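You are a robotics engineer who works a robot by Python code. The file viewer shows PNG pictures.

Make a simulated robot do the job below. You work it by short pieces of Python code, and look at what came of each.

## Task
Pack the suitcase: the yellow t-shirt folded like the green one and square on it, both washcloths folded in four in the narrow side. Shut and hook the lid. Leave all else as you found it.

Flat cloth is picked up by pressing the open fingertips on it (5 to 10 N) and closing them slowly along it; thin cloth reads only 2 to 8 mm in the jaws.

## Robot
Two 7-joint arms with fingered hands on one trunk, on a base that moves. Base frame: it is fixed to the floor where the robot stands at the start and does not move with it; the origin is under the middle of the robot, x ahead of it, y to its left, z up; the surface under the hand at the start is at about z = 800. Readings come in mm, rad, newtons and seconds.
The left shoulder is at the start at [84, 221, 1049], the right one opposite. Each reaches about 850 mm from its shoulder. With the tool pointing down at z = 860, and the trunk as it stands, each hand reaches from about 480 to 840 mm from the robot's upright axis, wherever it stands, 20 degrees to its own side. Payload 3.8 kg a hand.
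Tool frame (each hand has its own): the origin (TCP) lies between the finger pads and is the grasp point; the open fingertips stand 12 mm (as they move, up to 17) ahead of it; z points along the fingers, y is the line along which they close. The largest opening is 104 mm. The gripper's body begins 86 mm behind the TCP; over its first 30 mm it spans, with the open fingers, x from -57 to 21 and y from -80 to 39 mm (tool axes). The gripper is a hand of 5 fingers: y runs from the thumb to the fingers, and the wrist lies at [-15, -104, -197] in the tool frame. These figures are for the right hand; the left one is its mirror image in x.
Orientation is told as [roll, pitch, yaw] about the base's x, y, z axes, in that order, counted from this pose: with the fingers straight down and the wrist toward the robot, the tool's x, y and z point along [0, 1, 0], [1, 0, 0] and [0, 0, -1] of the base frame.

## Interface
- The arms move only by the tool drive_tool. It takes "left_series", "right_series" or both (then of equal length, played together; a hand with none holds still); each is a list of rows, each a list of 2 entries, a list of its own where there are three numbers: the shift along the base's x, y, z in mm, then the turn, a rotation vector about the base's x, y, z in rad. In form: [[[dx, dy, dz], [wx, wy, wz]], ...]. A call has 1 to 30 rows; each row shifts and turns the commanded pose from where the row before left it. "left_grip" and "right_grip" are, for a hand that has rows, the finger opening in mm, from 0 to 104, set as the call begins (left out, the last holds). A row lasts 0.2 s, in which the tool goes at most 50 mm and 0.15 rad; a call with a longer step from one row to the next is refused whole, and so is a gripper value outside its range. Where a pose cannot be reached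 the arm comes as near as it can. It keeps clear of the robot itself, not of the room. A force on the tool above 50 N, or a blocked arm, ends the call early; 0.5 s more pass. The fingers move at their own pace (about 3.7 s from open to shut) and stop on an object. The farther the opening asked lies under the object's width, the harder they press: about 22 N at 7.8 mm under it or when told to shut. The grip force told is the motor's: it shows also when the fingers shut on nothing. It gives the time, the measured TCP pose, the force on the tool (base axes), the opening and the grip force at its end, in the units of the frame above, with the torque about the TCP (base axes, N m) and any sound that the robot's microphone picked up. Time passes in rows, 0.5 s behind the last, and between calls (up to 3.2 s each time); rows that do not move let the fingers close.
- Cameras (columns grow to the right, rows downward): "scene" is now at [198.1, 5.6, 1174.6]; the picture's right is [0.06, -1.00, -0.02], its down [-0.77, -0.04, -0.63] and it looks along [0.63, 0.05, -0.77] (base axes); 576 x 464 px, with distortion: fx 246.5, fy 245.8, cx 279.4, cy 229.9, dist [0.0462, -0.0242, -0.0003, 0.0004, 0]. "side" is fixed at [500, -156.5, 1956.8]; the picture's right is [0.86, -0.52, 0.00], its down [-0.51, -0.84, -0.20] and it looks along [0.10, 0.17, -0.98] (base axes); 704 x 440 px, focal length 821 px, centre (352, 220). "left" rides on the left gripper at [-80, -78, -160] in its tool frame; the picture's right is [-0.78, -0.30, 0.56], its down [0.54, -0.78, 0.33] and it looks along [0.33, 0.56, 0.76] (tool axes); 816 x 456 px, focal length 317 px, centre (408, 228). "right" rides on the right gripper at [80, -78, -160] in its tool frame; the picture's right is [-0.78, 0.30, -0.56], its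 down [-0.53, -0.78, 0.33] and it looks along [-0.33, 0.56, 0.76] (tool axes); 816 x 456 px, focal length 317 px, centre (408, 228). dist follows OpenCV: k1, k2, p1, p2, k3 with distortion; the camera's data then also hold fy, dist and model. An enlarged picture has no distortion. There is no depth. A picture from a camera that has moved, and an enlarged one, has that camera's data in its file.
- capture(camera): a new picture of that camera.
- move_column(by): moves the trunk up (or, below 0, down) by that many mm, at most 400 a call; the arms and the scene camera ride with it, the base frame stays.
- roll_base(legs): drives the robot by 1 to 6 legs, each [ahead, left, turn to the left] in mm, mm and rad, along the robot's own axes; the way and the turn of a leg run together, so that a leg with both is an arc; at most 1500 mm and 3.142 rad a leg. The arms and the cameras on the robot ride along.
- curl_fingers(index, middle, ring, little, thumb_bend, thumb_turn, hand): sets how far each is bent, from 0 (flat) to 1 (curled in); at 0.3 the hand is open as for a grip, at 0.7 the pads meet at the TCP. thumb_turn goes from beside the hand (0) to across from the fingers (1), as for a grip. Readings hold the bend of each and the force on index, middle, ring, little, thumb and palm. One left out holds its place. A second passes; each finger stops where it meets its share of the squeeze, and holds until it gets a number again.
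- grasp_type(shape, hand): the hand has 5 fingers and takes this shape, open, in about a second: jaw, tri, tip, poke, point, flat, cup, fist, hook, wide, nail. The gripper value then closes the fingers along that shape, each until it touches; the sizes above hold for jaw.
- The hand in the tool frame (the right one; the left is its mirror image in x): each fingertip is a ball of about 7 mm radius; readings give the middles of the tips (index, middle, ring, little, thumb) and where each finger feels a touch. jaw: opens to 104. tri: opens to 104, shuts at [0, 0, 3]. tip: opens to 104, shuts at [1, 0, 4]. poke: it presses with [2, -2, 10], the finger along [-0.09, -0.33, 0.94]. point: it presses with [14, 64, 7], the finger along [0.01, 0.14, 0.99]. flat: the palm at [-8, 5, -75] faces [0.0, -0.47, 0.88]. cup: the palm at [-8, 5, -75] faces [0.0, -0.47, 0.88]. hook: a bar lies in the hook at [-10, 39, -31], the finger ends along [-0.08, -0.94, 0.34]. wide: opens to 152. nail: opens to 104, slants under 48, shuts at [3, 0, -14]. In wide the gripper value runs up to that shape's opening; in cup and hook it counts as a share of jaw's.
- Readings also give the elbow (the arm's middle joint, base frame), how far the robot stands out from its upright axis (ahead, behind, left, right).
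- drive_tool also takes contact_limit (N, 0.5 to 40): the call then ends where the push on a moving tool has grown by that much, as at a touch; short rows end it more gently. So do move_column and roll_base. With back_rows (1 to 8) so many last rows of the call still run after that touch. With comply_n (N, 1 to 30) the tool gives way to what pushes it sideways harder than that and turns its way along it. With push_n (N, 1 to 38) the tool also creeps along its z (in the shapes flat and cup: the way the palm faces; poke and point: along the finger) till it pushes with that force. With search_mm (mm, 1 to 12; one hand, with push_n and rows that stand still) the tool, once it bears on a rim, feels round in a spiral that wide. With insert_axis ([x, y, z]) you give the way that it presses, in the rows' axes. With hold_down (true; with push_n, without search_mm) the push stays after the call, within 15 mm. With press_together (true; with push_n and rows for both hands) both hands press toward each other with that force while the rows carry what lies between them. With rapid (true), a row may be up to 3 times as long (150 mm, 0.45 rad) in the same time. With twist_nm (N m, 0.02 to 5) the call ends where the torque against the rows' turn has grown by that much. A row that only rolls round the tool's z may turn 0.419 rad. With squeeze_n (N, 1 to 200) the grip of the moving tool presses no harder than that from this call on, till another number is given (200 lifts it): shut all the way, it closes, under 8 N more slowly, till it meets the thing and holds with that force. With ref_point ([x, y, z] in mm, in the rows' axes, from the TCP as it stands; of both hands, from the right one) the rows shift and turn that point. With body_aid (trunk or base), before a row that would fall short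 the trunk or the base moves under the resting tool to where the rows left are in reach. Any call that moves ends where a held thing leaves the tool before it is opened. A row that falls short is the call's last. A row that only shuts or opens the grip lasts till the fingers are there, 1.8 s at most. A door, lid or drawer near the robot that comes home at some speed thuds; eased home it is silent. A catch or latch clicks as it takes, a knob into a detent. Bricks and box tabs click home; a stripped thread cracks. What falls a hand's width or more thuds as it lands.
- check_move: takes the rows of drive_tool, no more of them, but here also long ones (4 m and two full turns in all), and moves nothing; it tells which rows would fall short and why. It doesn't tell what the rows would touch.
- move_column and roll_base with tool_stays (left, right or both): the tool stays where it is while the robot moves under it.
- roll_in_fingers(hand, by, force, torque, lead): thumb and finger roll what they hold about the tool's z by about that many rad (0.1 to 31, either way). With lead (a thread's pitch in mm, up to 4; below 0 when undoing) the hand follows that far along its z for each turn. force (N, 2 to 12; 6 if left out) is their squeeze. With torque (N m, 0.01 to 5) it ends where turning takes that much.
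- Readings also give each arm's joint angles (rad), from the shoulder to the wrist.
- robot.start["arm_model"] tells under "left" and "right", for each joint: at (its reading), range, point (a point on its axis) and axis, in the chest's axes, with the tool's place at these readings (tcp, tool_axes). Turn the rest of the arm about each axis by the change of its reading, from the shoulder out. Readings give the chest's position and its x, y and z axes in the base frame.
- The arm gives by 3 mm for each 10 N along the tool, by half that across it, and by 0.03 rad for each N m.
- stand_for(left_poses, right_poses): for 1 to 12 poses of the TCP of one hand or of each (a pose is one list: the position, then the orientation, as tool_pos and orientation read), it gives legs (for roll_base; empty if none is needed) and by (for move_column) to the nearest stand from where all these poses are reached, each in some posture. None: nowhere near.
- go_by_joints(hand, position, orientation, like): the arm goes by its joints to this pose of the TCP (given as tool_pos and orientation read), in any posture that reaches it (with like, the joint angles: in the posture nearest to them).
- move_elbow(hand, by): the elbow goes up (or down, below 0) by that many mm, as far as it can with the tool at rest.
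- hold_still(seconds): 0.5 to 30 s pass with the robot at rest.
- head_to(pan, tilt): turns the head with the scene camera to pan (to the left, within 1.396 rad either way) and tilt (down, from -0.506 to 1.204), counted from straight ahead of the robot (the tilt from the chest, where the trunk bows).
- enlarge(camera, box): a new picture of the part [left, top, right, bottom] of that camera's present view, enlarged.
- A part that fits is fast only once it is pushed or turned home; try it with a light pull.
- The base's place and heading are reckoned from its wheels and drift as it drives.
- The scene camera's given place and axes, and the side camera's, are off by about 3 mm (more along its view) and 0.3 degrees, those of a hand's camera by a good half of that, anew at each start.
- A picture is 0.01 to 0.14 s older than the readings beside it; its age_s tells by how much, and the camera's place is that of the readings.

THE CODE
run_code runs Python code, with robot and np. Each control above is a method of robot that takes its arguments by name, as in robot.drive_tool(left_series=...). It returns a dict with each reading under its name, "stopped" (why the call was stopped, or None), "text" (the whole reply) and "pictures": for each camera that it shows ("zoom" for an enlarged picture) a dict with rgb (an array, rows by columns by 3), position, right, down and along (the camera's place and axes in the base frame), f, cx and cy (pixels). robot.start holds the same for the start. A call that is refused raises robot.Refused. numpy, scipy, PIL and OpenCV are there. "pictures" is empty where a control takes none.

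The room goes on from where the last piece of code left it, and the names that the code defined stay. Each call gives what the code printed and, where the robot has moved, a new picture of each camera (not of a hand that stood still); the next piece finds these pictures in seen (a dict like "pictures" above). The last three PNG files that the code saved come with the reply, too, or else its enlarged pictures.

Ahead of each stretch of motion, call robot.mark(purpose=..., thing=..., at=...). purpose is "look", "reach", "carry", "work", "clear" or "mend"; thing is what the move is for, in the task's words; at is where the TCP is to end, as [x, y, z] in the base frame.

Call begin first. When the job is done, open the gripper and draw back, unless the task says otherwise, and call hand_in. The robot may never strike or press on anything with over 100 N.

Request:
begin()

```text
The code runs in /workdir/runs/start0.
clock: 0.0
left_tool_pos: [583.8, 159.7, 1016.6]
left_orientation: [0.002, -0.007, -0.005]
left_contact_force: [0.0, 0.0, 0.0]
left_torque: [0.0, 0.0, 0.0]
left_gripper_width: 103.7
left_finger_force: 0.0
left_shape: jaw
left_bend: [0.3, 0.3, 0.3, 0.3, 0.3, 0.97]
left_finger forces: [0.0, 0.0, 0.0, 0.0, 0.0, 0.0]
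left_fingertips: [[-5.8, 57.9, 2.8], [11.3, 59.2, 4.9], [26.4, 60.1, -0.1], [43.9, 56.9, -18.8], [-0.6, -59.3, 2.0]]
left_joint angles: [1.763, 0.771, -1.002, 1.815, 1.093, -1.7, 0.86]
left_elbow: [311.1, 406.9, 1049.1]
right_tool_pos: [513.0, -229.6, 1004.9]
right_orientation: [0.003, 0.002, -0.005]
right_contact_force: [0.0, 0.0, 0.0]
right_torque: [0.0, 0.0, 0.0]
right_gripper_width: 103.7
right_finger_force: 0.2
right_shape: jaw
right_bend: [0.3, 0.3, 0.3, 0.3, 0.3, 0.97]
right_finger forces: [0.0, 0.0, 0.0, 0.0, 0.1, 0.0]
right_fingertips: [[6.3, 57.9, 3.4], [-11.1, 59.1, 3.6], [-28.7, 59.0, -0.1], [-43.0, 56.8, -19.5], [0.3, -58.9, 2.2]]
right_joint angles: [1.461, 1.014, -0.646, 2.105, -1.988, 1.789, -2.327]
right_elbow: [250.0, -459.9, 1009.9]
trunk travel left (down, up): [-139.0, 317.0]
robot x, y, heading: [-0.1, -1.1, -0.001]
stands out: [660.0, 320.0, 480.0, 540.0]
chest position: [45.6, 0.1, 1059.7]
chest axes: [[0.9657, 0.0, -0.2596], [0.0, 1.0, 0.0], [0.2596, 0.0, 0.9657]]
head pan, tilt: [0.063, 0.623]
at 0 s; pictures: scene, right, left, side
```

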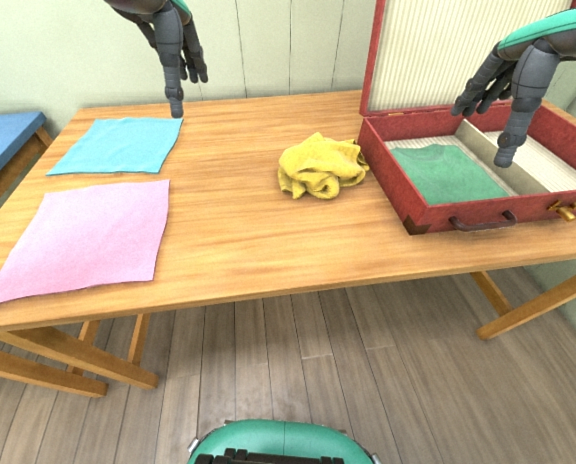

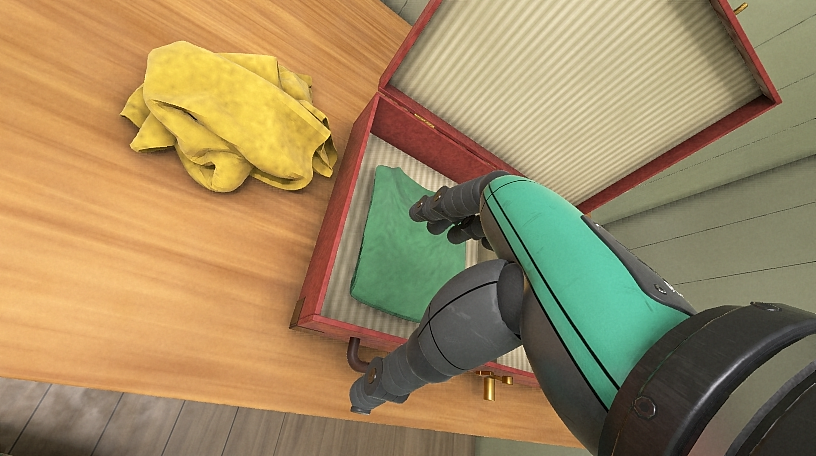

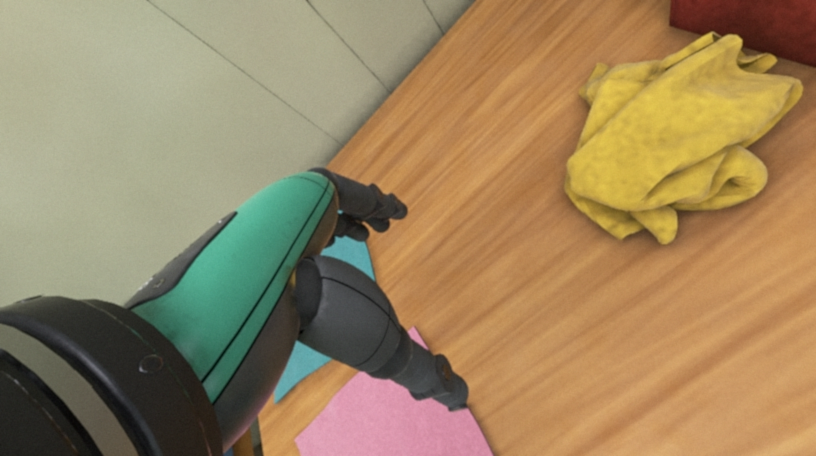

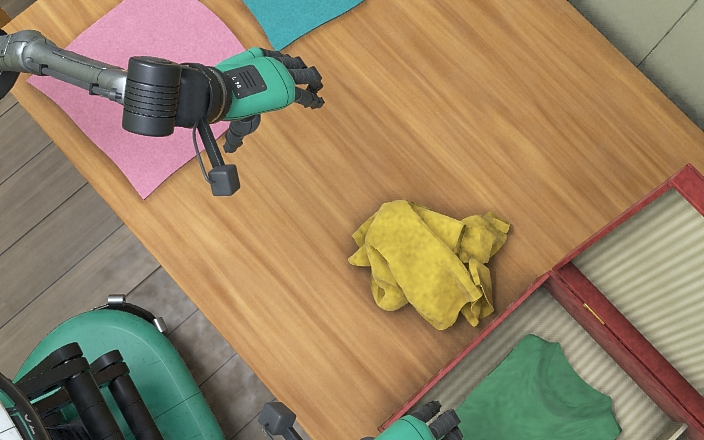

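```python
import numpy as np, cv2, json
from PIL import Image
print(robot.start.keys())
for k,v in robot.start['pictures'].items():
    print(k,{a:(b if a!='rgb' else b.shape) for a,b in v.items()})
print(json.dumps(robot.start['arm_model'],default=str))
r=robot.enlarge(camera='scene',box=[340,60,576,250])
print(r['text'])
r=robot.enlarge(camera='side',box=[330,170,540,350])
r=robot.enlarge(camera='right',box=[270,70,560,420])
```

```text
dict_keys(['stopped', 'text', 'clock', 'left_tool_pos', 'left_orientation', 'left_contact_force', 'left_torque', 'left_gripper_width', 'left_finger_force', 'left_shape', 'left_bend', 'left_finger forces', 'left_fingertips', 'left_joint angles', 'left_elbow', 'right_tool_pos', 'right_orientation', 'right_contact_force', 'right_torque', 'right_gripper_width', 'right_finger_force', 'right_shape', 'right_bend', 'right_finger forces', 'right_fingertips', 'right_joint angles', 'right_elbow', 'trunk travel left (down, up)', 'robot x, y, heading', 'stands out', 'chest position', 'chest axes', 'head pan, tilt', 'pictures', 'arm_model'])
scene {'position': array([ 198.1,    5.6, 1174.6]), 'right': array([ 0.0615, -0.998 , -0.0165]), 'down': array([-0.7735, -0.0372, -0.6327]), 'along': array([ 0.6308,  0.0517, -0.7742]), 'f': 246.5, 'cx': 279.4, 'cy': 229.9, 'fy': 245.8, 'dist': array([ 0.0462, -0.0242, -0.0003,  0.0004,  0.    ]), 'model': 'radial', 'age_s': 0.037, 'rgb': (464, 576, 3)}
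right {'position': array([ 436.6, -149.5, 1165.5]), 'right': array([ 0.2925, -0.7795,  0.5539]), 'down': array([-0.7808, -0.5291, -0.3323]), 'along': array([ 0.552 , -0.3353, -0.7635]), 'f': 317.1, 'cx': 408.0, 'cy': 228.0, 'age_s': 0.045, 'rgb': (456, 816, 3)}
left {'position': array([ 504.2,   79.6, 1175.8]), 'right': array([-0.2967, -0.7736, -0.56  ]), 'down': array([-0.7715,  0.5398, -0.3368]), 'along': array([ 0.5628,  0.332 , -0.757 ]), 'f': 317.1, 'cx': 408.0, 'cy': 228.0, 'age_s': 0.023, 'rgb': (456, 816, 3)}
side {'position': array([ 500. , -156.5, 1956.8]), 'right': array([ 0.8562, -0.5167,  0.    ]), 'down': array([-0.506 , -0.8385, -0.2022]), 'along': array([ 0.1045,  0.1731, -0.9793]), 'f': 821.1, 'cx': 352.0, 'cy': 220.0, 'age_s': 0.053, 'rgb': (440, 704, 3)}
{"left": {"at": [1.76243, 0.77091, -1.0013, 1.81602, 1.0924, -1.69978, 0.86027], "range": [[-1.15192, 2.96706], [-0.40143, 2.56563], [-2.56563, 2.56563], [0.03491, 2.51327], [-2.86234, 2.86234], [-2.00713, 2.00713], [-3.00197, 3.00197]], "point": [[39.6, 152.1, 0.2], [39.6, 221.1, 0.2], [101.3, 282.2, 12.2], [259.2, 406.7, 59.1], [313.0, 343.2, 129.4], [377.3, 174.7, 260.8], [420.9, 174.7, 227.3]], "axis": [[0.0, -1.0, 0.0], [-0.1907, 0.0, 0.9816], [-0.7041, -0.6968, -0.1368], [0.5295, -0.3868, -0.755], [-0.2882, 0.7551, -0.5889], [-0.4646, -0.648, -0.6036], [-0.7933, 0.0017, 0.6088]], "slides": [false, false, false, false, false, false, false], "tcp": [530.6, 159.6, 98.5], "tool_axes": [[0.0047, 1.0, 0.0034], [0.9636, -0.0054, 0.2672], [0.2672, 0.002, -0.9636]]}, "right": {"at": [1.45997, 1.01386, -0.64612, 2.10557, -1.98758, 1.78879, -2.32617], "range": [[-1.15192, 2.96706], [-0.40143, 2.56563], [-2.56563, 2.56563], [0.03491, 2.51327], [-2.86234, 2.86234], [-2.00713, 2.00713], [-3.00197, 3.00197]], "point":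 [[39.6, -152.1, 0.2], [39.6, -221.1, 0.2], [85.6, -295.5, -4.9], [210.6, -459.6, 5.0], [258.7, -402.2, 84.3], [313.4, -244.7, 232.4], [356.7, -244.7, 198.5]], "axis": [[0.0, -1.0, 0.0], [-0.1103, 0.0, -0.9939], [0.5253, -0.8489, -0.0583], [-0.6072, -0.422, 0.6732], [0.2451, 0.7065, 0.6639], [-0.4453, 0.6903, -0.5702], [0.7878, -0.0006, -0.616]], "slides": [false, false, false, false, false, false, false], "tcp": [465.3, -229.5, 68.9], "tool_axes": [[0.0045, 1.0, 0.0048], [0.966, -0.0056, 0.2584], [0.2585, 0.0035, -0.966]]}}
2.42 times; it has an f, cx and cy of its own
at 0 s; pictures: 002_zoom.png, 003_zoom.png, 004_zoom.png
```

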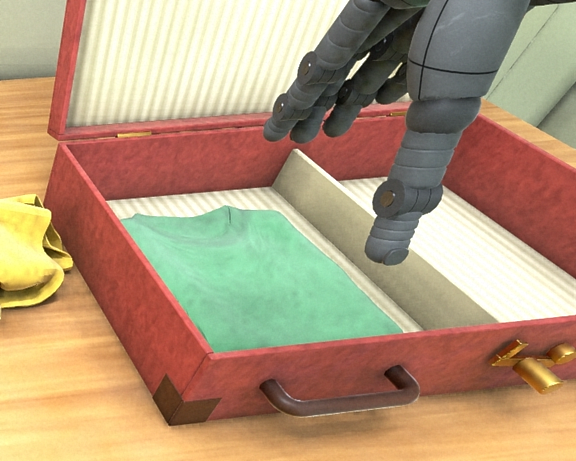

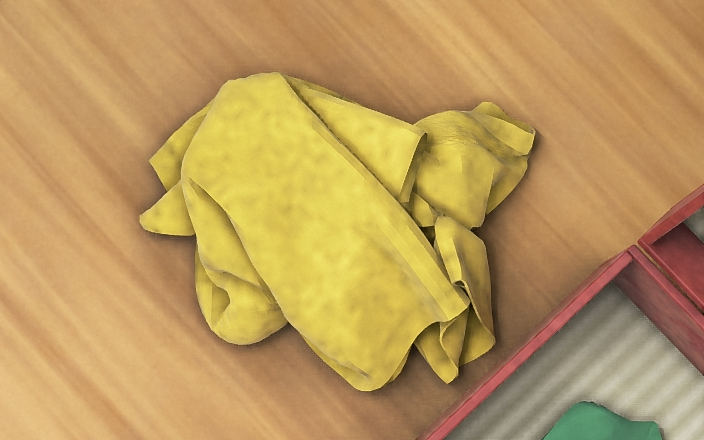

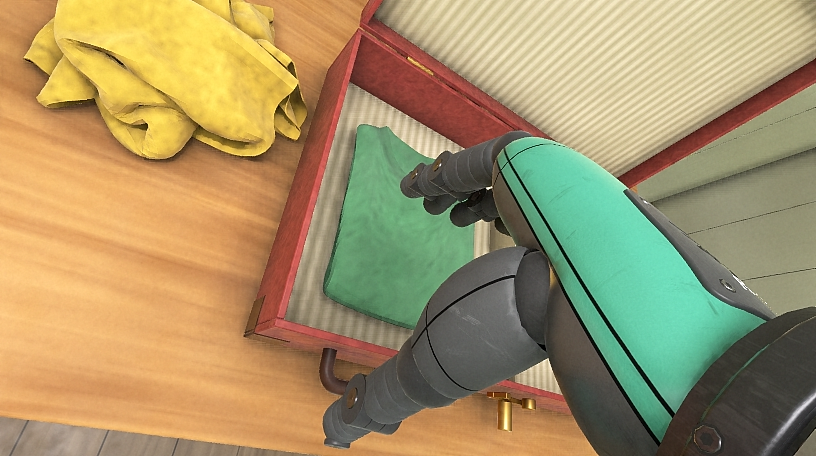

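```python
import numpy as np, cv2
from PIL import Image, ImageDraw
from scipy.spatial.transform import Rotation as Rot
def ray(p,u,v):
    fy=p.get('fy',p['f'])
    if p.get('dist') is not None:
        K=np.array([[p['f'],0,p['cx']],[0,fy,p['cy']],[0,0,1.]])
        x,y=cv2.undistortPoints(np.array([[[u,v]]],float),K,np.array(p['dist'],float))[0,0]
    else:
        x=(u-p['cx'])/p['f']; y=(v-p['cy'])/fy
    d=np.array(p['along'])+x*np.array(p['right'])+y*np.array(p['down'])
    return np.array(p['position'],float),d/np.linalg.norm(d)
def onz(p,u,v,z):
    o,d=ray(p,u,v); return o+d*(z-o[2])/d[2]
def proj(p,P):
    P=np.asarray(P,float); Q=P-np.array(p['position'])
    Z=Q@np.array(p['along']); x=Q@np.array(p['right'])/Z; y=Q@np.array(p['down'])/Z
    if p.get('dist') is not None:
        k1,k2,p1,p2,k3=p['dist']; r2=x*x+y*y; bad=r2>3.0
        k=1+k1*r2+k2*r2*r2+k3*r2**3
        x,y=x*k+2*p1*x*y+p2*(r2+2*x*x), y*k+p1*(r2+2*y*y)+2*p2*x*y
        x=np.where(bad,-99,x)
    x=np.where(Z<=0,-99,x)
    return np.stack([x*p['f']+p['cx'],y*p.get('fy',p['f'])+p['cy']],-1)
def tri(*obs):
    A=np.zeros((3,3));b=np.zeros(3);rs=[]
    for p,u,v in obs:
        o,d=ray(p,u,v);M=np.eye(3)-np.outer(d,d);A+=M;b+=M@o;rs.append((o,M))
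    X=np.linalg.solve(A,b)
    return X.round(1),[round(float(np.linalg.norm(M@(X-o))),1) for o,M in rs]
def top(p,z,xr,yr,s=1.0,grid=50,name=None):
    # picture up = +x, left = +y
    xs=np.arange(xr[1],xr[0],-1/s); ys=np.arange(yr[1],yr[0],-1/s)
    Y,X=np.meshgrid(ys,xs); uv=proj(p,np.stack([X,Y,np.full_like(X,z)],-1)).astype(np.float32)
    im=cv2.remap(np.ascontiguousarray(p['rgb']),uv[...,0],uv[...,1],cv2.INTER_CUBIC)
    im=im.copy()
    if grid:
        ov=im.copy()
        for x in range(int(np.ceil(xr[0]/grid))*grid,int(xr[1])+1,grid):
            r=int((xr[1]-x)*s); cv2.line(ov,(0,r),(im.shape[1],r),(0,0,0),1)
        for y in range(int(np.ceil(yr[0]/grid))*grid,int(yr[1])+1,grid):
            c=int((yr[1]-y)*s); cv2.line(ov,(c,0),(c,im.shape[0]),(0,0,0),1)
        im=cv2.addWeighted(im,0.75,ov,0.25,0)
        for x in range(int(np.ceil(xr[0]/grid))*grid,int(xr[1])+1,grid):
            r=int((xr[1]-x)*s); cv2.putText(im,str(x),(2,r-2),cv2.FONT_HERSHEY_SIMPLEX,0.38,(0,0,255),1,cv2.LINE_AA)
        for y in range(int(np.ceil(yr[0]/grid))*grid,int(yr[1])+1,grid):
            c=int((yr[1]-y)*s); cv2.putText(im,str(y),(c+2,11),cv2.FONT_HERSHEY_SIMPLEX,0.38,(0,0,255),1,cv2.LINE_AA)
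    if name: Image.fromarray(im).save(name)
    return im
S0=robot.start['pictures']
print(tri((S0['scene'],153,280),(S0['side'],144,199)))
print(tri((S0['scene'],171,180),(S0['left'],413,327)))
print(tri((S0['scene'],160,173),(S0['side'],277,51)))
print(tri((S0['scene'],411,235),(S0['right'],290,328)))
print(tri((S0['scene'],364,118),(S0['right'],379,92),(S0['side'],552,271)))
print(tri((S0['scene'],428,207),(S0['right'],299,321),(S0['side'],380,428)))
top(S0['scene'],800,(300,1100),(-700,750),0.8,name='a.png');top(S0['side'],800,(250,1100),(-550,600),1.0,name='b.png');
```

```text
(array([381.5, 230.1, 806.3]), [2.3, 2.3])
(array([640.3, 291.4, 801.7]), [1.9, 1.9])
(array([660.2, 325.6, 805.7]), [0.2, 0.2])
(array([ 504.8, -221.3,  796.8]), [1.2, 1.2])
(array([ 809.1, -162.3,  872.5]), [3.1, 3.7, 1.3])
(array([ 502.3, -214.7,  874. ]), [2.1, 5.1, 3.9])
at 0 s; pictures: a.png, b.png
```

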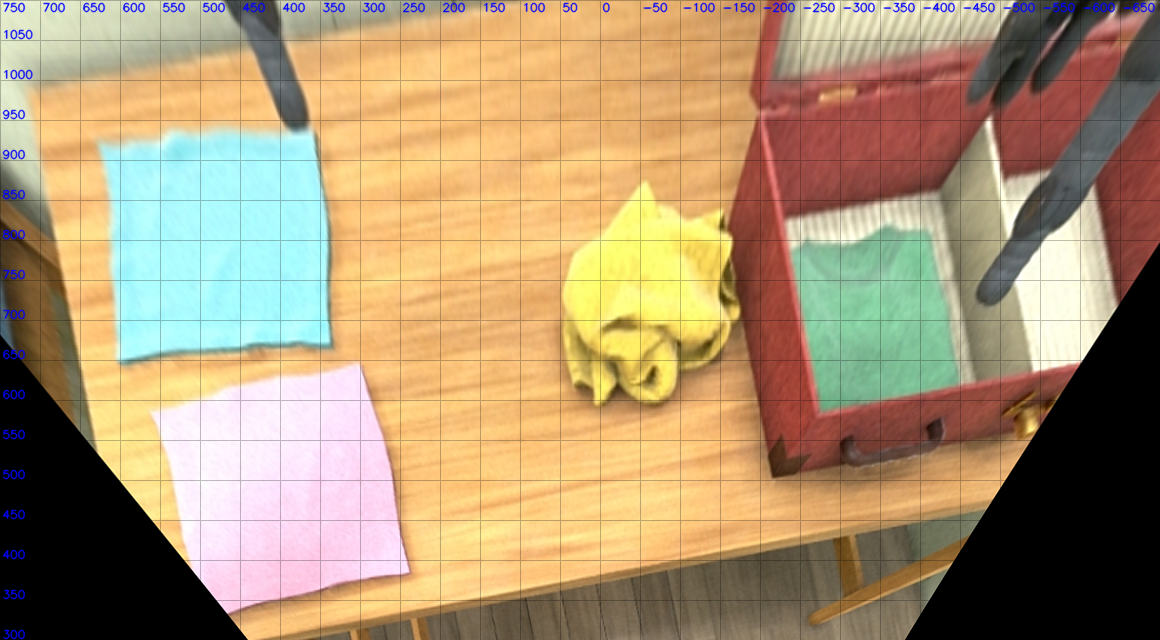

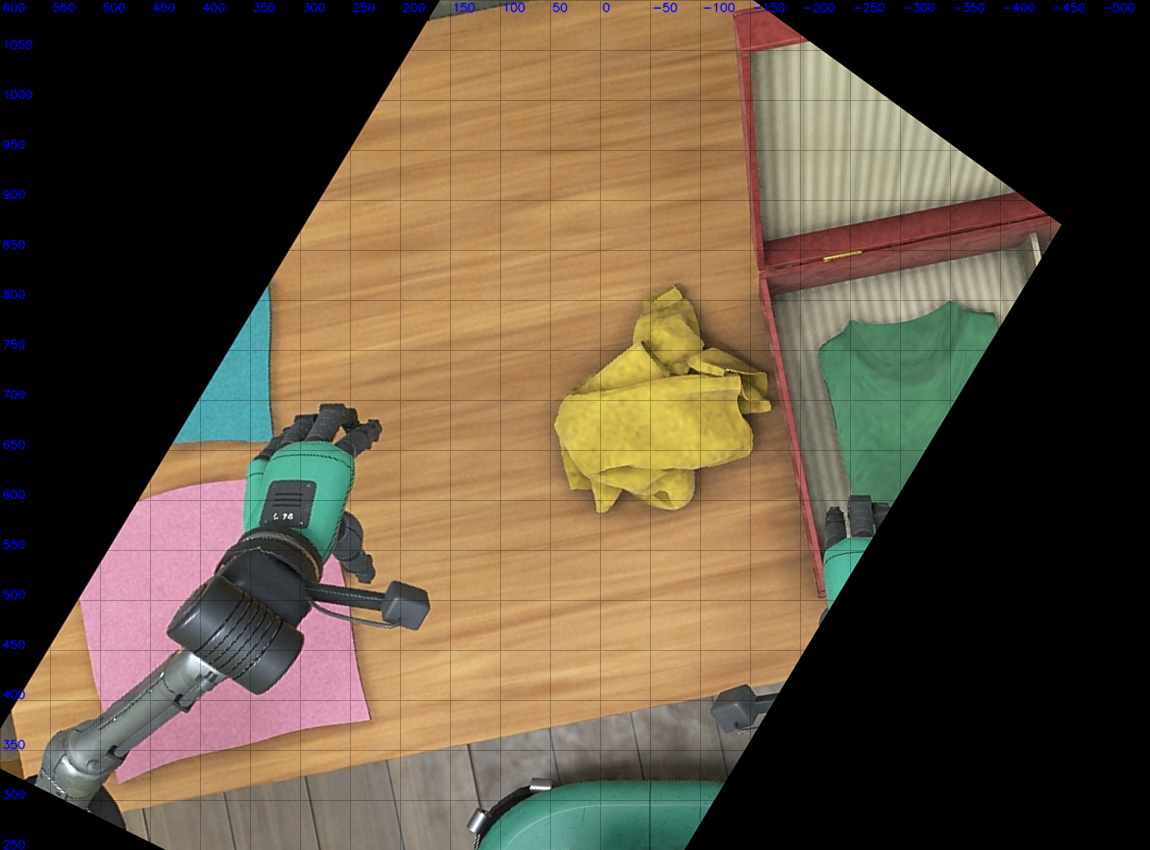

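```python
z1=robot.enlarge(camera='side',box=[440,320,632,440])['pictures']['zoom']
z2=robot.enlarge(camera='right',box=[335,155,480,330])['pictures']['zoom']
z3=robot.enlarge(camera='right',box=[450,350,560,415])['pictures']['zoom']
```

```text
at 0 s; pictures: 005_zoom.png, 006_zoom.png, 007_zoom.png
```

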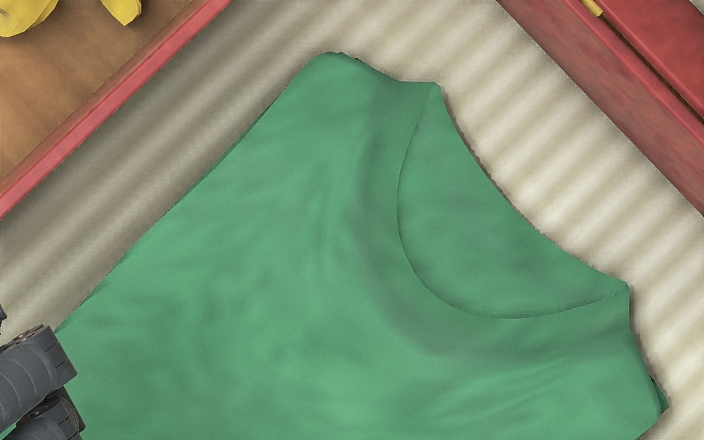

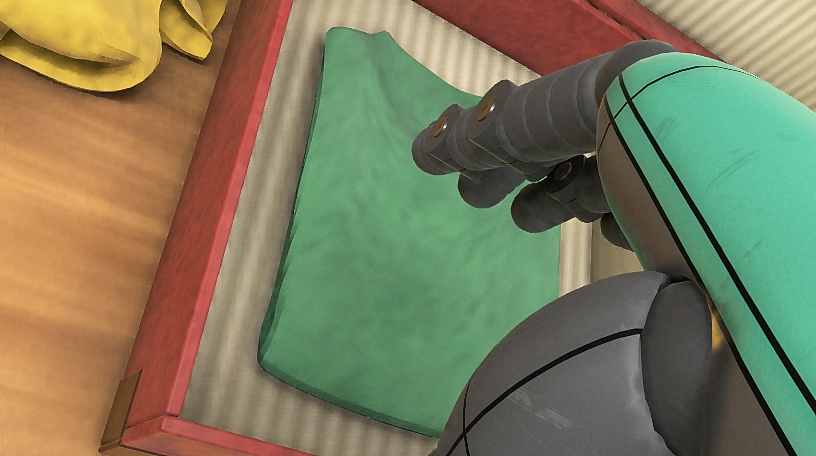

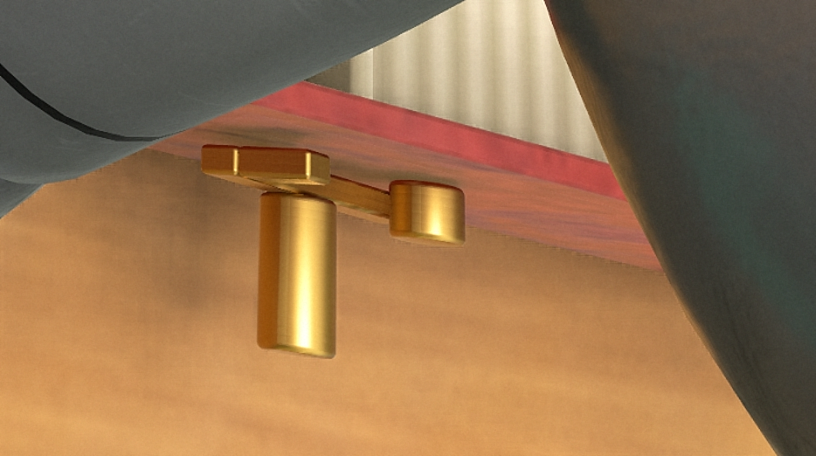

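```python
z4=robot.enlarge(camera='right',box=[670,0,816,110])['pictures']['zoom']
z5=robot.enlarge(camera='scene',box=[516,185,576,235])['pictures']['zoom']
z6=robot.enlarge(camera='right',box=[110,30,350,200])['pictures']['zoom']
```

```text
at 0 s; pictures: 008_zoom.png, 009_zoom.png, 010_zoom.png
```

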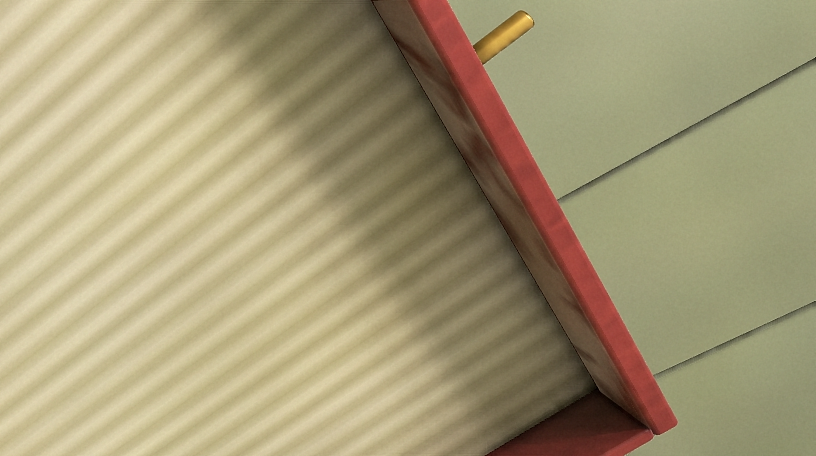

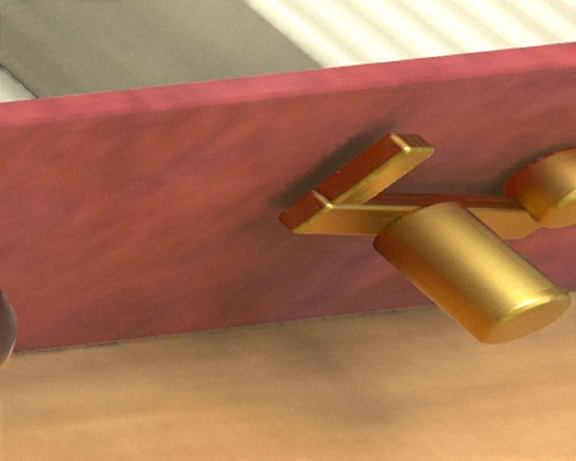

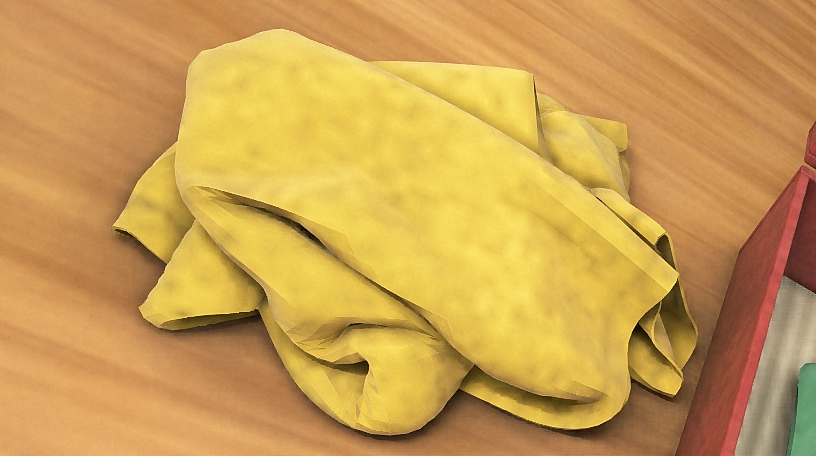

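```python
TH=0.187
RT=Rot.from_euler('z',TH).as_matrix()
def B(u,v=None,z=None):
    p=np.array(u,float) if v is None else np.array([u,v,z],float)
    return p@RT.T
def T(p): return np.asarray(p,float)@RT
def topT(p,z,ur,vr,s=1.0,grid=50,name=None,marks=None):
    q=dict(p)
    for k in ('position','right','down','along'): q[k]=T(p[k])
    im=top(q,z,ur,vr,s,grid)
    if marks:
        for m in marks: cv2.circle(im,(int((vr[1]-m[1])*s),int((ur[1]-m[0])*s)),4,(255,0,0),1)
    if name: Image.fromarray(im).save(name)
    return im
AM=robot.start['arm_model']
R0=np.array([[0,1,0],[1,0,0],[0,0,-1.]]).T
def ori2R(o): return Rot.from_euler('xyz',o).as_matrix()@R0
def R2ori(R): return Rot.from_matrix(R@R0.T).as_euler('xyz')
def fk(h,q,full=False):
    m=AM[h]; R=np.eye(3); t=np.zeros(3); pts=[];axs=[]
    for i in range(7):
        a=np.array(m['axis'][i]); a=a/np.linalg.norm(a); p=np.array(m['point'][i])
        pts.append(R@p+t); axs.append(R@a)
        Ri=Rot.from_rotvec(a*(q[i]-m['at'][i])).as_matrix()
        t=t+R@(p-Ri@p); R=R@Ri
    P=R@np.array(m['tcp'])+t; RR=R@np.array(m['tool_axes']).T
    return (P,RR,np.array(pts),np.array(axs)) if full else (P,RR)
print(np.array(robot.start['chest axes']).T@fk('left',AM['left']['at'])[0]+robot.start['chest position'])
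print(np.array(robot.start['chest axes'])@fk('left',AM['left']['at'])[0]+robot.start['chest position'])
topT(S0['scene'],801,(330,1130),(-800,600),0.85,name='a.png')
topT(S0['right'],875,(400,850),(-800,-250),1.5,name='b.png')
topT(S0['scene'],875,(400,850),(-800,-250),1.5,name='c.png');
```

```text
[ 583.57102  159.7     1017.07769]
[ 532.42982  159.7     1292.56521]
at 0 s; pictures: a.png, b.png, c.png
```

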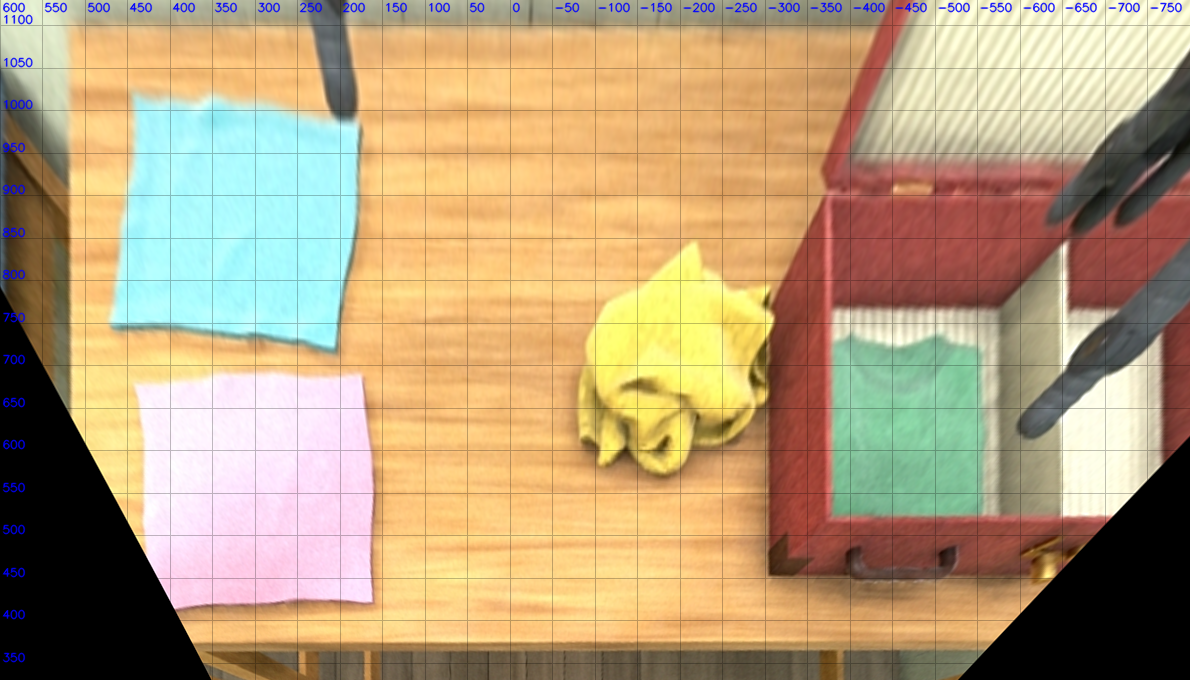

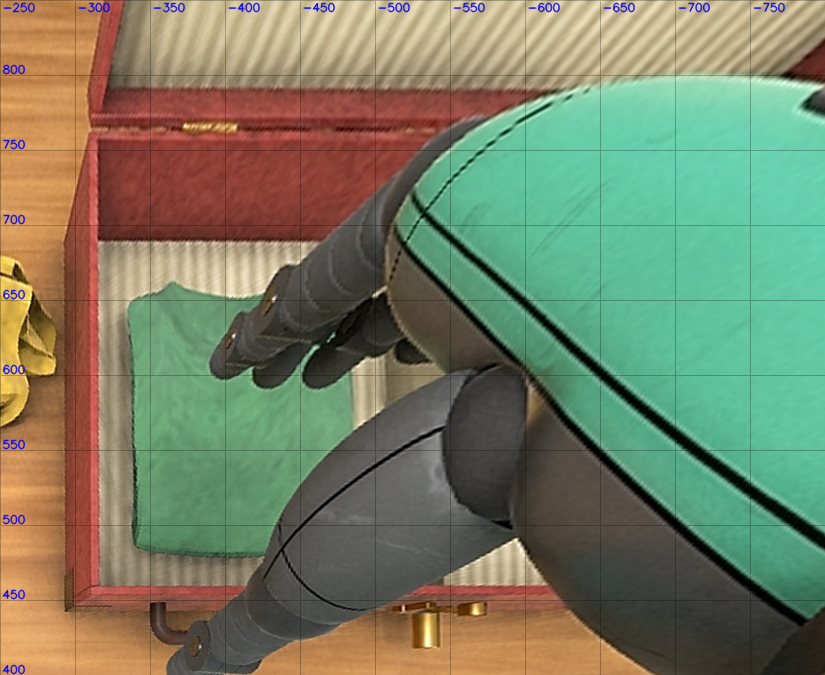

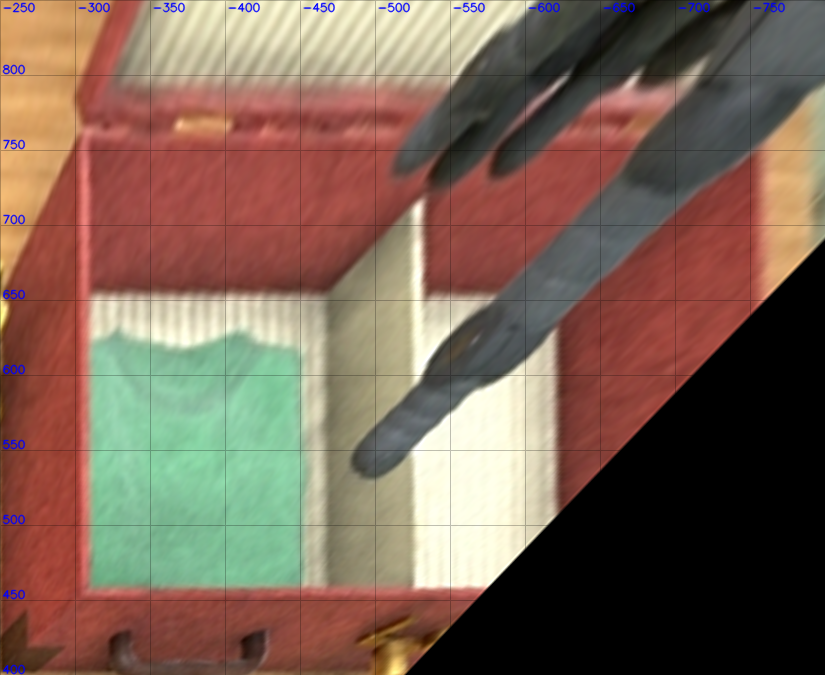

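```python
from scipy.optimize import least_squares
ST=dict(robot.start)
def chest_of(base=None,st=None):
    st=st or ST
    Rc=np.array(st['chest axes']).T; pc=np.array(st['chest position'],float)
    if base is not None:
        x,y,h=st['robot x, y, heading']
        Rb=Rot.from_euler('z',h).as_matrix(); Rc=Rb.T@Rc; pc=Rb.T@(pc-[x,y,0])
        Rb=Rot.from_euler('z',base[2]).as_matrix(); Rc=Rb@Rc; pc=Rb@pc+[base[0],base[1],0]
        if len(base)>3: pc=pc+[0,0,base[3]]
    return Rc,pc
def ik(h,P,R,base=None,q0=None,n=1):
    Rc,pc=chest_of(base); Pt=Rc.T@(np.array(P)-pc); Rt=Rc.T@R
    rg=np.array(AM[h]['range']); q=np.array(ST[h+'_joint angles'] if q0 is None else q0,float); lo=rg[:,0]+.03;hi=rg[:,1]-.03
    q=np.clip(q,lo,hi)
    for it in range(120):
        p,Rr,pts,ax=fk(h,q,True)
        e=np.r_[(Pt-p)/300,Rot.from_matrix(Rt@Rr.T).as_rotvec()]
        if np.linalg.norm(e)<1e-3: break
        J=np.r_[np.cross(ax,p-pts).T/300,ax.T]
        w=np.ones(7)
        for k in range(3):
            Jw=J*w; dq=w*(Jw.T@np.linalg.solve(Jw@Jw.T+0.003*np.eye(6),e))
            bad=((q<=lo+1e-6)&(dq<0))|((q>=hi-1e-6)&(dq>0))
            if not bad.any(): break
            w[bad]=0
        dq*=min(1,0.25/max(1e-9,np.abs(dq).max())); q=np.clip(q+dq,lo,hi)
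    return q,np.linalg.norm(e[:3])*300,np.linalg.norm(e[3:])
def RO(roll=0,pitch=0,yaw=0): # orientation in the table frame
    return ori2R([roll,pitch,yaw+TH])
for yaw in (0,0.5,1.0,1.57,-0.5):
  for pitch in (0,):
    print('right yaw',yaw,'pitch',pitch)
    for y in (200,100,0,-150,-300,-450):
        print('%5d '%y,''.join('#' if max(ik('right',[x,y,812],ori2R([0,pitch,yaw]))[1]/3,0)<1 else '.' for x in range(350,951,50)))
print('       x=350..950')
```

```text
right yaw 0 pitch 0
  200  ######.......
  100  ########.....
    0  #########....
 -150  ..########...
 -300  ..#######....
 -450  #######......
right yaw 0.5 pitch 0
  200  #######......
  100  ########.....
    0  .########....
 -150  ..######.....
 -300  .##..........
 -450  ###..........
right yaw 1.0 pitch 0
  200  #####........
  100  #####........
    0  #####........
 -150  .............
 -300  ###..........
 -450  ####.........
right yaw 1.57 pitch 0
  200  #............
  100  .............
    0  .............
 -150  .............
 -300  .............
 -450  ####.........
right yaw -0.5 pitch 0
  200  .###.........
  100  #######......
    0  #########....
 -150  ..#######....
 -300  ..########...
 -450  #########....
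       x=350..950
at 0 s; pictures: none, as the robot has not moved
```

```python
def ikbest(h,P,R,base=None,seeds=None):
    best=None
    for q0 in (seeds or [None]):
        q,ep,er=ik(h,P,R,base,q0)
        if best is None or ep+er*300<best[1]+best[2]*300: best=(q,ep,er)
    return best
for dz in (100,200):
  for yaw in (0,0.5,1.0,1.57):
    print('dz',dz,'right yaw',yaw)
    for y in (100,0,-150,-300,-450):
        print('%5d '%y,''.join('#' if ik('right',[x,y,812],ori2R([0,0,yaw]),base=(0,0,0,dz))[1]<3 else '.' for x in range(350,951,50)))
print(robot.stand_for(right_poses=[[[650,-100,812],[0,0,0.9]]])['text'])
print(robot.stand_for(right_poses=[[[950,-100,812],[0,0,0]]])['text'])
print(robot.check_move(right_series=[[[100,130,-190],[0,0,0.8]]])['text'])
print(robot.check_move(right_series=[[[-100,130,-190],[0,0,0]]])['text'])
```

```text
dz 100 right yaw 0
  100  ########.....
    0  #########....
 -150  .########....
 -300  .########....
 -450  #######......
dz 100 right yaw 0.5
  100  ########.....
    0  ########.....
 -150  .#######.....
 -300  #####........
 -450  ####.........
dz 100 right yaw 1.0
  100  #####........
    0  #####........
 -150  ###..........
 -300  ###..........
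 -450  #####........
dz 100 right yaw 1.57
  100  #............
    0  #............
 -150  .............
 -300  ##...........
 -450  ####.........
dz 200 right yaw 0
  100  #######......
    0  ########.....
 -150  ..#######....
 -300  .########....
 -450  ######.......
dz 200 right yaw 0.5
  100  #######......
    0  .#######.....
 -150  #######......
 -300  #####........
 -450  ###..........
dz 200 right yaw 1.0
  100  #####........
    0  #####........
 -150  ####.........
 -300  ##...........
 -450  ####.#.......
dz 200 right yaw 1.57
  100  ###..........
    0  #............
 -150  .............
 -300  ##...........
 -450  ###..........
Traceback (most recent call last):
  File "code7", line 13, in <module>
    print(robot.stand_for(right_poses=[[[650,-100,812],[0,0,0.9]]])['text'])
          ~~~~~~~~~~~~~~~^^^^^^^^^^^^^^^^^^^^^^^^^^^^^^^^^^^^^^^^^^
Refused: a pose must be a list of 6 entries
at 0 s; pictures: none, as the robot has not moved
```

```python
print(robot.stand_for(right_poses=[[650,-100,812,0,0,0.9]])['text'])
print(robot.stand_for(right_poses=[[950,-100,812,0,0,0]])['text'])
print(robot.check_move(right_series=[[[100,130,-190],[0,0,0.8]]])['text'])
print(robot.check_move(right_series=[[[-100,130,-190],[0,0,0]]])['text'])
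print(robot.check_move(right_series=[[[250,130,-190],[0,0,0]]])['text'])
print(robot.check_move(right_series=[[[0,130,-190],[0,0,1.2]]])['text'])
print(ik('right',[613,-100,815],ori2R([0,0,0.8])))
print(ik('right',[513,-100,815],ori2R([0,0,1.2])))
```

```text
legs: []
by: -100.0
legs: [[300.0, -75.0, 0.0]]
by: 0.0
right hand would fall short: row 1 (row 1: joint 7 at its end (1 is at the shoulder); short by 16.0 mm and 0.052 rad; another posture of the arm reaches the last pose; with body_aid the robot looks for a place from which the rows are in reach)
right fingertips at the last pose, as now bent (base frame): [[649.0, -54.0, 812.0], [662.0, -65.0, 811.0], [674.0, -77.0, 815.0], [683.0, -89.0, 834.0], [571.0, -142.0, 813.0]]
every row is in reach
right fingertips at the last pose, as now bent (base frame): [[471.0, -94.0, 812.0], [472.0, -111.0, 811.0], [472.0, -128.0, 815.0], [470.0, -143.0, 834.0], [354.0, -99.0, 813.0]]
every row is in reach
right fingertips at the last pose, as now bent (base frame): [[821.0, -94.0, 812.0], [822.0, -111.0, 811.0], [822.0, -128.0, 815.0], [820.0, -143.0, 834.0], [704.0, -99.0, 813.0]]
right hand would fall short: row 1 (row 1: joint 7 at its end (1 is at the shoulder); short by 73.0 mm and 0.384 rad; another posture of the arm reaches the last pose; with body_aid the robot looks for a place from which the rows are in reach)
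right fingertips at the last pose, as now bent (base frame): [[529.0, -43.0, 812.0], [545.0, -49.0, 811.0], [561.0, -55.0, 815.0], [574.0, -62.0, 834.0], [491.0, -154.0, 813.0]]
(array([ 2.03889189,  0.76211034, -1.94390352,  1.67792738, -1.57072077,
        0.68408798, -2.97197   ]), np.float64(6.9193314490588005), np.float64(0.03889079958041903))
(array([ 2.53936432,  0.69067567, -2.53563   ,  2.10626264, -1.54869899,
        0.28030387, -2.97197   ]), np.float64(11.783332362338118), np.float64(0.2482186915434665))
at 0 s; pictures: scene, side
```

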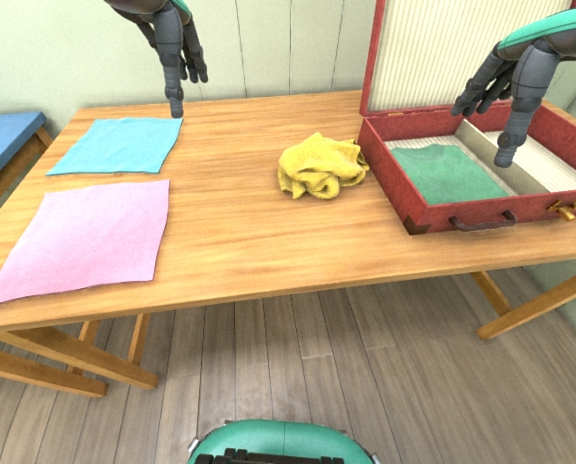

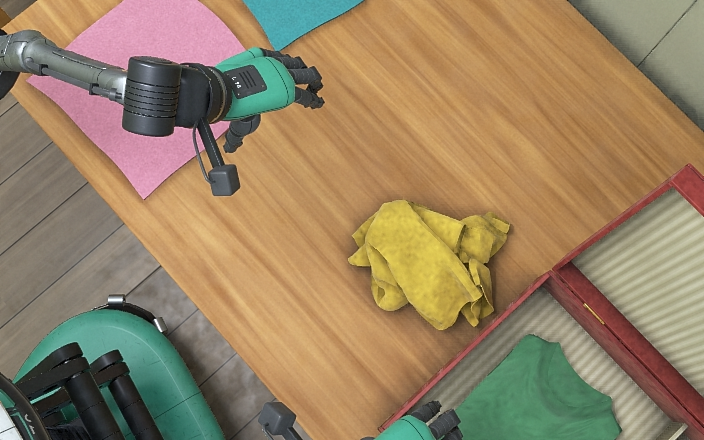

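```python
qR2=[1.46,1.01,-0.65,2.1,1.154,-1.789,0.815]
print(fk('right',qR2)[0],fk('right',AM['right']['at'])[0])
for yaw in (-1.0,-0.5,0,0.5,1.0,1.57,2.2):
    print('right(alt) yaw',yaw,'        left yaw',-yaw)
    for y in (200,100,0,-150,-300,-450):
        print('%5d '%y,''.join('#' if ik('right',[x,y,812],ori2R([0,0,yaw]),q0=qR2)[1]<3 else '.' for x in range(350,951,50)),'   ',''.join('#' if ik('left',[x,-y,812],ori2R([0,0,-yaw]))[1]<3 else '.' for x in range(350,951,50)))
```

```text
[ 466.51351193 -228.83347468   67.64473665] [ 465.3 -229.5   68.9]
right(alt) yaw -1.0         left yaw 1.0
  200  .............     .............
  100  ######.......     ######.......
    0  ########.....     ########.....
 -150  .########....     .########....
 -300  ..#######....     ..#######....
 -450  .########....     .########....
right(alt) yaw -0.5         left yaw 0.5
  200  .###.........     .###.........
  100  #######......     #######......
    0  #########....     #########....
 -150  ..#######....     ..#######....
 -300  ..########...     ..########...
 -450  #########....     #########....
right(alt) yaw 0         left yaw 0
  200  ######.......     ######.......
  100  ########.....     ########.....
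    0  #########....     #########....
 -150  ..########...     ..########...
 -300  ..########...     ..########...
 -450  #########....     #########....
right(alt) yaw 0.5         left yaw -0.5
  200  #######......     #######......
  100  ########.....     ########.....
    0  .########....     .########....
 -150  ..#######....     ..#######....
 -300  .########....     .########....
 -450  ########.....     ########.....
right(alt) yaw 1.0         left yaw -1.0
  200  #######......     #######......
  100  ########.....     ########.....
    0  ########.....     ########.....
 -150  .########....     .########....
 -300  ########.....     ########.....
 -450  #######......     #######......
right(alt) yaw 1.57         left yaw -1.57
  200  ######.......     ######.......
  100  #######......     #######......
    0  #######......     #######......
 -150  #######......     #######......
 -300  #######......     #######......
 -450  #####........     #####........
right(alt) yaw 2.2         left yaw -2.2
  200  ####.........     ####.........
  100  #####........     #####........
    0  ######.......     ######.......
 -150  ######.......     ######.......
 -300  ######.......     ######.......
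 -450  #####........     #####........
at 0 s; pictures: none, as the robot has not moved
```

```python
def upd(r,show=True):
    global ST
    for k,v in r.items():
        if k not in ('pictures',): ST[k]=v
    if show:
        s='t=%.1f stop=%s'%(r.get('clock',0),r.get('stopped'))
        for h in ('left','right'):
            if h+'_tool_pos' in r:
                o=np.array(r[h+'_orientation'])-[0,0,TH]
                s+='\n  %s uvz=%s ori=%s F=%s w=%s ff=%s'%(h[0],T(r[h+'_tool_pos']).round(1),o.round(2),T(r[h+'_contact_force']).round(1),r[h+'_gripper_width'],r[h+'_finger_force'])
        for l in r['text'].split('\n'):
            if not l.startswith(('left_','right_','clock','trunk tr','robot x','stands out','chest ','head pan')): s+='\n  | '+l
        print(s)
    return r
def base_uv():
    x,y,h=ST['robot x, y, heading']; return T([x,y,0])[:2].round(1),round(h-TH,3)
def roll_to(u,v,hd=0,**kw):
    x,y,h=ST['robot x, y, heading']; d=B(u,v,0)[:2]-[x,y]; th=TH+hd-h
    c,s=np.cos(h),np.sin(h); d=np.array([c*d[0]+s*d[1],-s*d[0]+c*d[1]])
    if abs(th)>1e-4:
        V=np.array([[np.sin(th),-(1-np.cos(th))],[1-np.cos(th),np.sin(th)]])/th; d=np.linalg.solve(V,d)
    r=upd(robot.roll_base(legs=[[float(d[0]),float(d[1]),float(th)]],**kw)); print('base',base_uv()); return r
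def mark(p,thing,uvz): robot.mark(purpose=p,thing=thing,at=[float(a) for a in B(uvz)])
def cap(c): return robot.capture(camera=c)['pictures'][c]
def zoom(c,box): return robot.enlarge(camera=c,box=[int(round(b)) for b in box])['pictures']['zoom']
def zoomT(c,ur,vr,z=801,p=None):
    p=p or cap(c); H,W=p['rgb'].shape[:2]
    uv=proj(p,B(np.array([[a,b,z] for a in ur for b in vr],float)))
    box=[max(0,uv[:,0].min()),max(0,uv[:,1].min()),min(W,uv[:,0].max()),min(H,uv[:,1].max())]
    return zoom(c,box)
mark('reach','pink washcloth',(552,180,900))
r=roll_to(110,297)
print(r['text'])
```

```text
t=2.5 stop=None
  l uvz=[ 696.   462.6 1016.2] ori=[ 0.   -0.01 -0.01] F=[-0.1  0.7 -0.2] w=103.7 ff=0.0
  r uvz=[ 624.3   73.4 1005.1] ori=[ 0.    0.   -0.01] F=[0.1 0.3 0. ] w=103.7 ff=0.0
base (array([110.2, 305. ]), 0.0)
clock: 2.5
left_tool_pos: [597.9, 583.9, 1016.2]
left_orientation: [0.002, -0.007, 0.179]
left_contact_force: [-0.2, 0.7, -0.2]
left_torque: [-0.09, -0.04, -0.04]
left_gripper_width: 103.7
left_finger_force: 0.0
left_shape: jaw
left_bend: [0.3, 0.3, 0.3, 0.3, 0.3, 0.97]
left_finger forces: [0.0, 0.1, 0.0, 0.1, 0.1, 0.0]
left_fingertips: [[-5.8, 57.9, 2.8], [11.3, 59.2, 4.9], [26.4, 60.1, -0.1], [43.9, 56.9, -18.8], [-0.6, -59.3, 2.0]]
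left_joint angles: [1.761, 0.771, -1.002, 1.815, 1.093, -1.7, 0.86]
left_elbow: [284.1, 775.9, 1048.9]
right_tool_pos: [599.8, 188.2, 1005.1]
right_orientation: [0.003, 0.002, 0.18]
right_contact_force: [0.0, 0.3, 0.0]
right_torque: [-0.03, -0.01, -0.01]
right_gripper_width: 103.7
right_finger_force: 0.0
right_shape: jaw
right_bend: [0.3, 0.3, 0.3, 0.3, 0.3, 0.97]
right_finger forces: [0.0, 0.0, 0.1, 0.0, 0.0, 0.0]
right_fingertips: [[6.3, 57.9, 3.4], [-11.1, 59.1, 3.6], [-28.7, 59.0, -0.1], [-43.0, 56.8, -19.5], [0.3, -58.9, 2.2]]
right_joint angles: [1.459, 1.014, -0.646, 2.107, -1.986, 1.789, -2.327]
right_elbow: [384.2, -87.1, 1010.0]
trunk travel left (down, up): [-139.0, 317.0]
robot x, y, heading: [51.6, 320.2, 0.187]
stands out: [660.0, 380.0, 490.0, 540.0]
chest position: [98.1, 328.1, 1059.5]
chest axes: [[0.9492, 0.1776, -0.2598], [-0.1841, 0.9829, -0.0009], [0.2552, 0.0487, 0.9657]]
head pan, tilt: [0.063, 0.623]
at 3 s; pictures: scene, right, left, side
```

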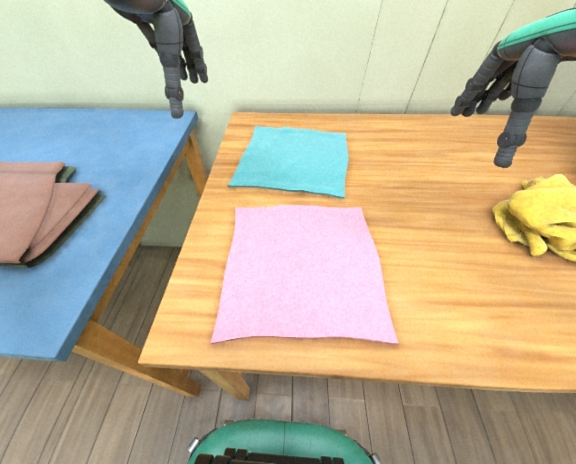

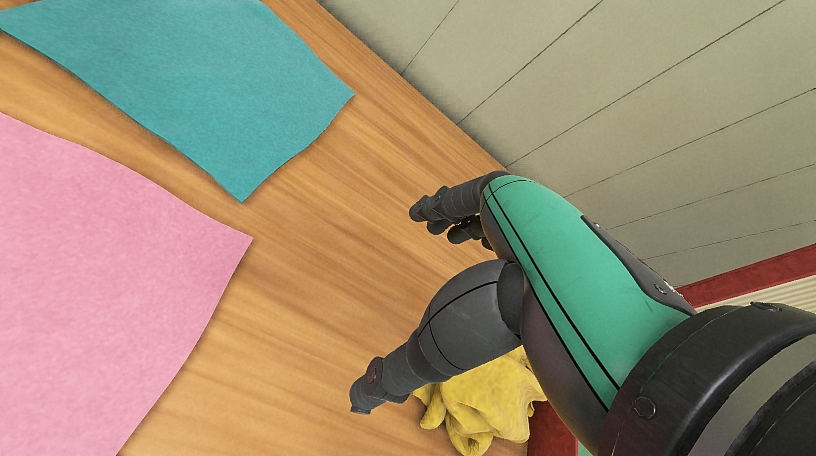

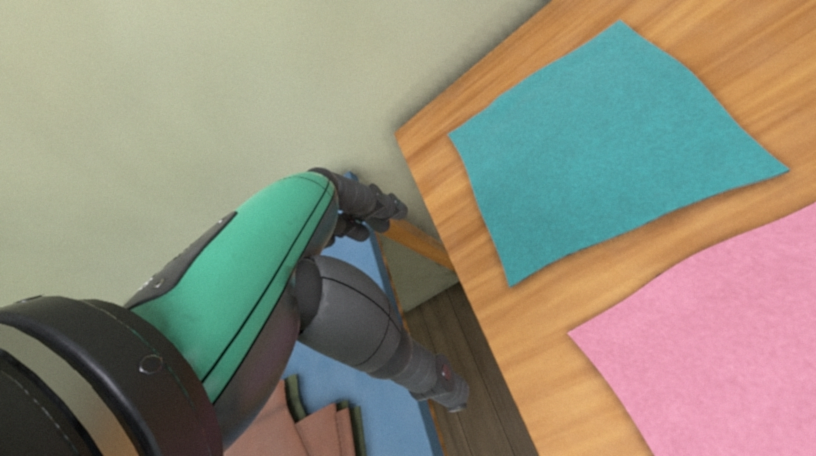

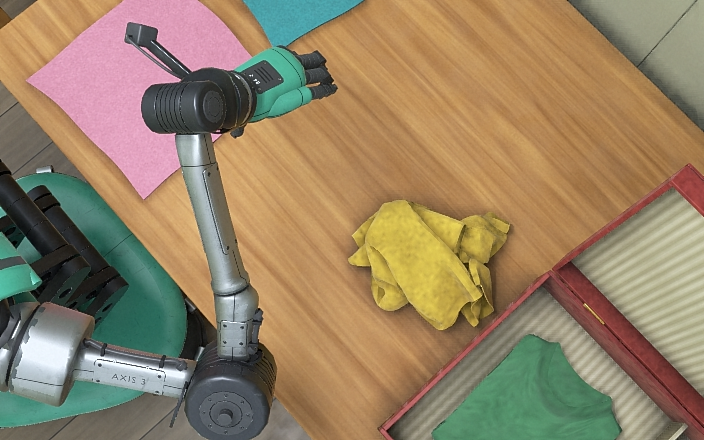

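```python
sc=seen['scene'];rc=seen['right'];lc=seen['left'];sd=seen['side']
for n,o in dict(pFR=[(sc,361,207),(rc,253,236)],pFL=[(sc,235,207),(lc,569,333)],bNR=[(sc,345,197),(rc,243,202),(lc,790,170)],bNL=[(sc,228,186),(lc,510,287)],bFR=[(sc,347,133),(rc,355,94),(lc,620,20)],bFL=[(sc,255,126),(lc,449,133)]).items():
    X,e=tri(*o); print(n,T(X).round(1),e,[T(onz(a,b,c,802)).round(0)[:2] for a,b,c in o])
z=zoom('scene',[200,110,410,350])
topT(z,802,(380,1060),(120,520),1.4,name='a.png');
```

```text
pFR [685.  165.4 799.4] [0.9, 0.9] [array([683., 167.]), array([683., 165.])]
pFL [664.6 424.1 810.1] [4.3, 4.3] [array([672., 431.]), array([667., 421.])]
bNR [710.4 194.7 804.2] [2.7, 1.6, 1.6] [array([712., 197.]), array([712., 194.]), array([710., 192.])]
bNL [735.4 454.1 804.5] [3.6, 3.6] [array([738., 459.]), array([737., 451.])]
bFR [969.6 163.5 804.3] [2.1, 1.7, 1.0] [array([975., 164.]), array([970., 162.]), array([972., 161.])]
bFL [990.  421.5 812.4] [4.8, 4.8] [array([1007.,  429.]), array([1003.,  418.])]
at 3 s; pictures: a.png
```

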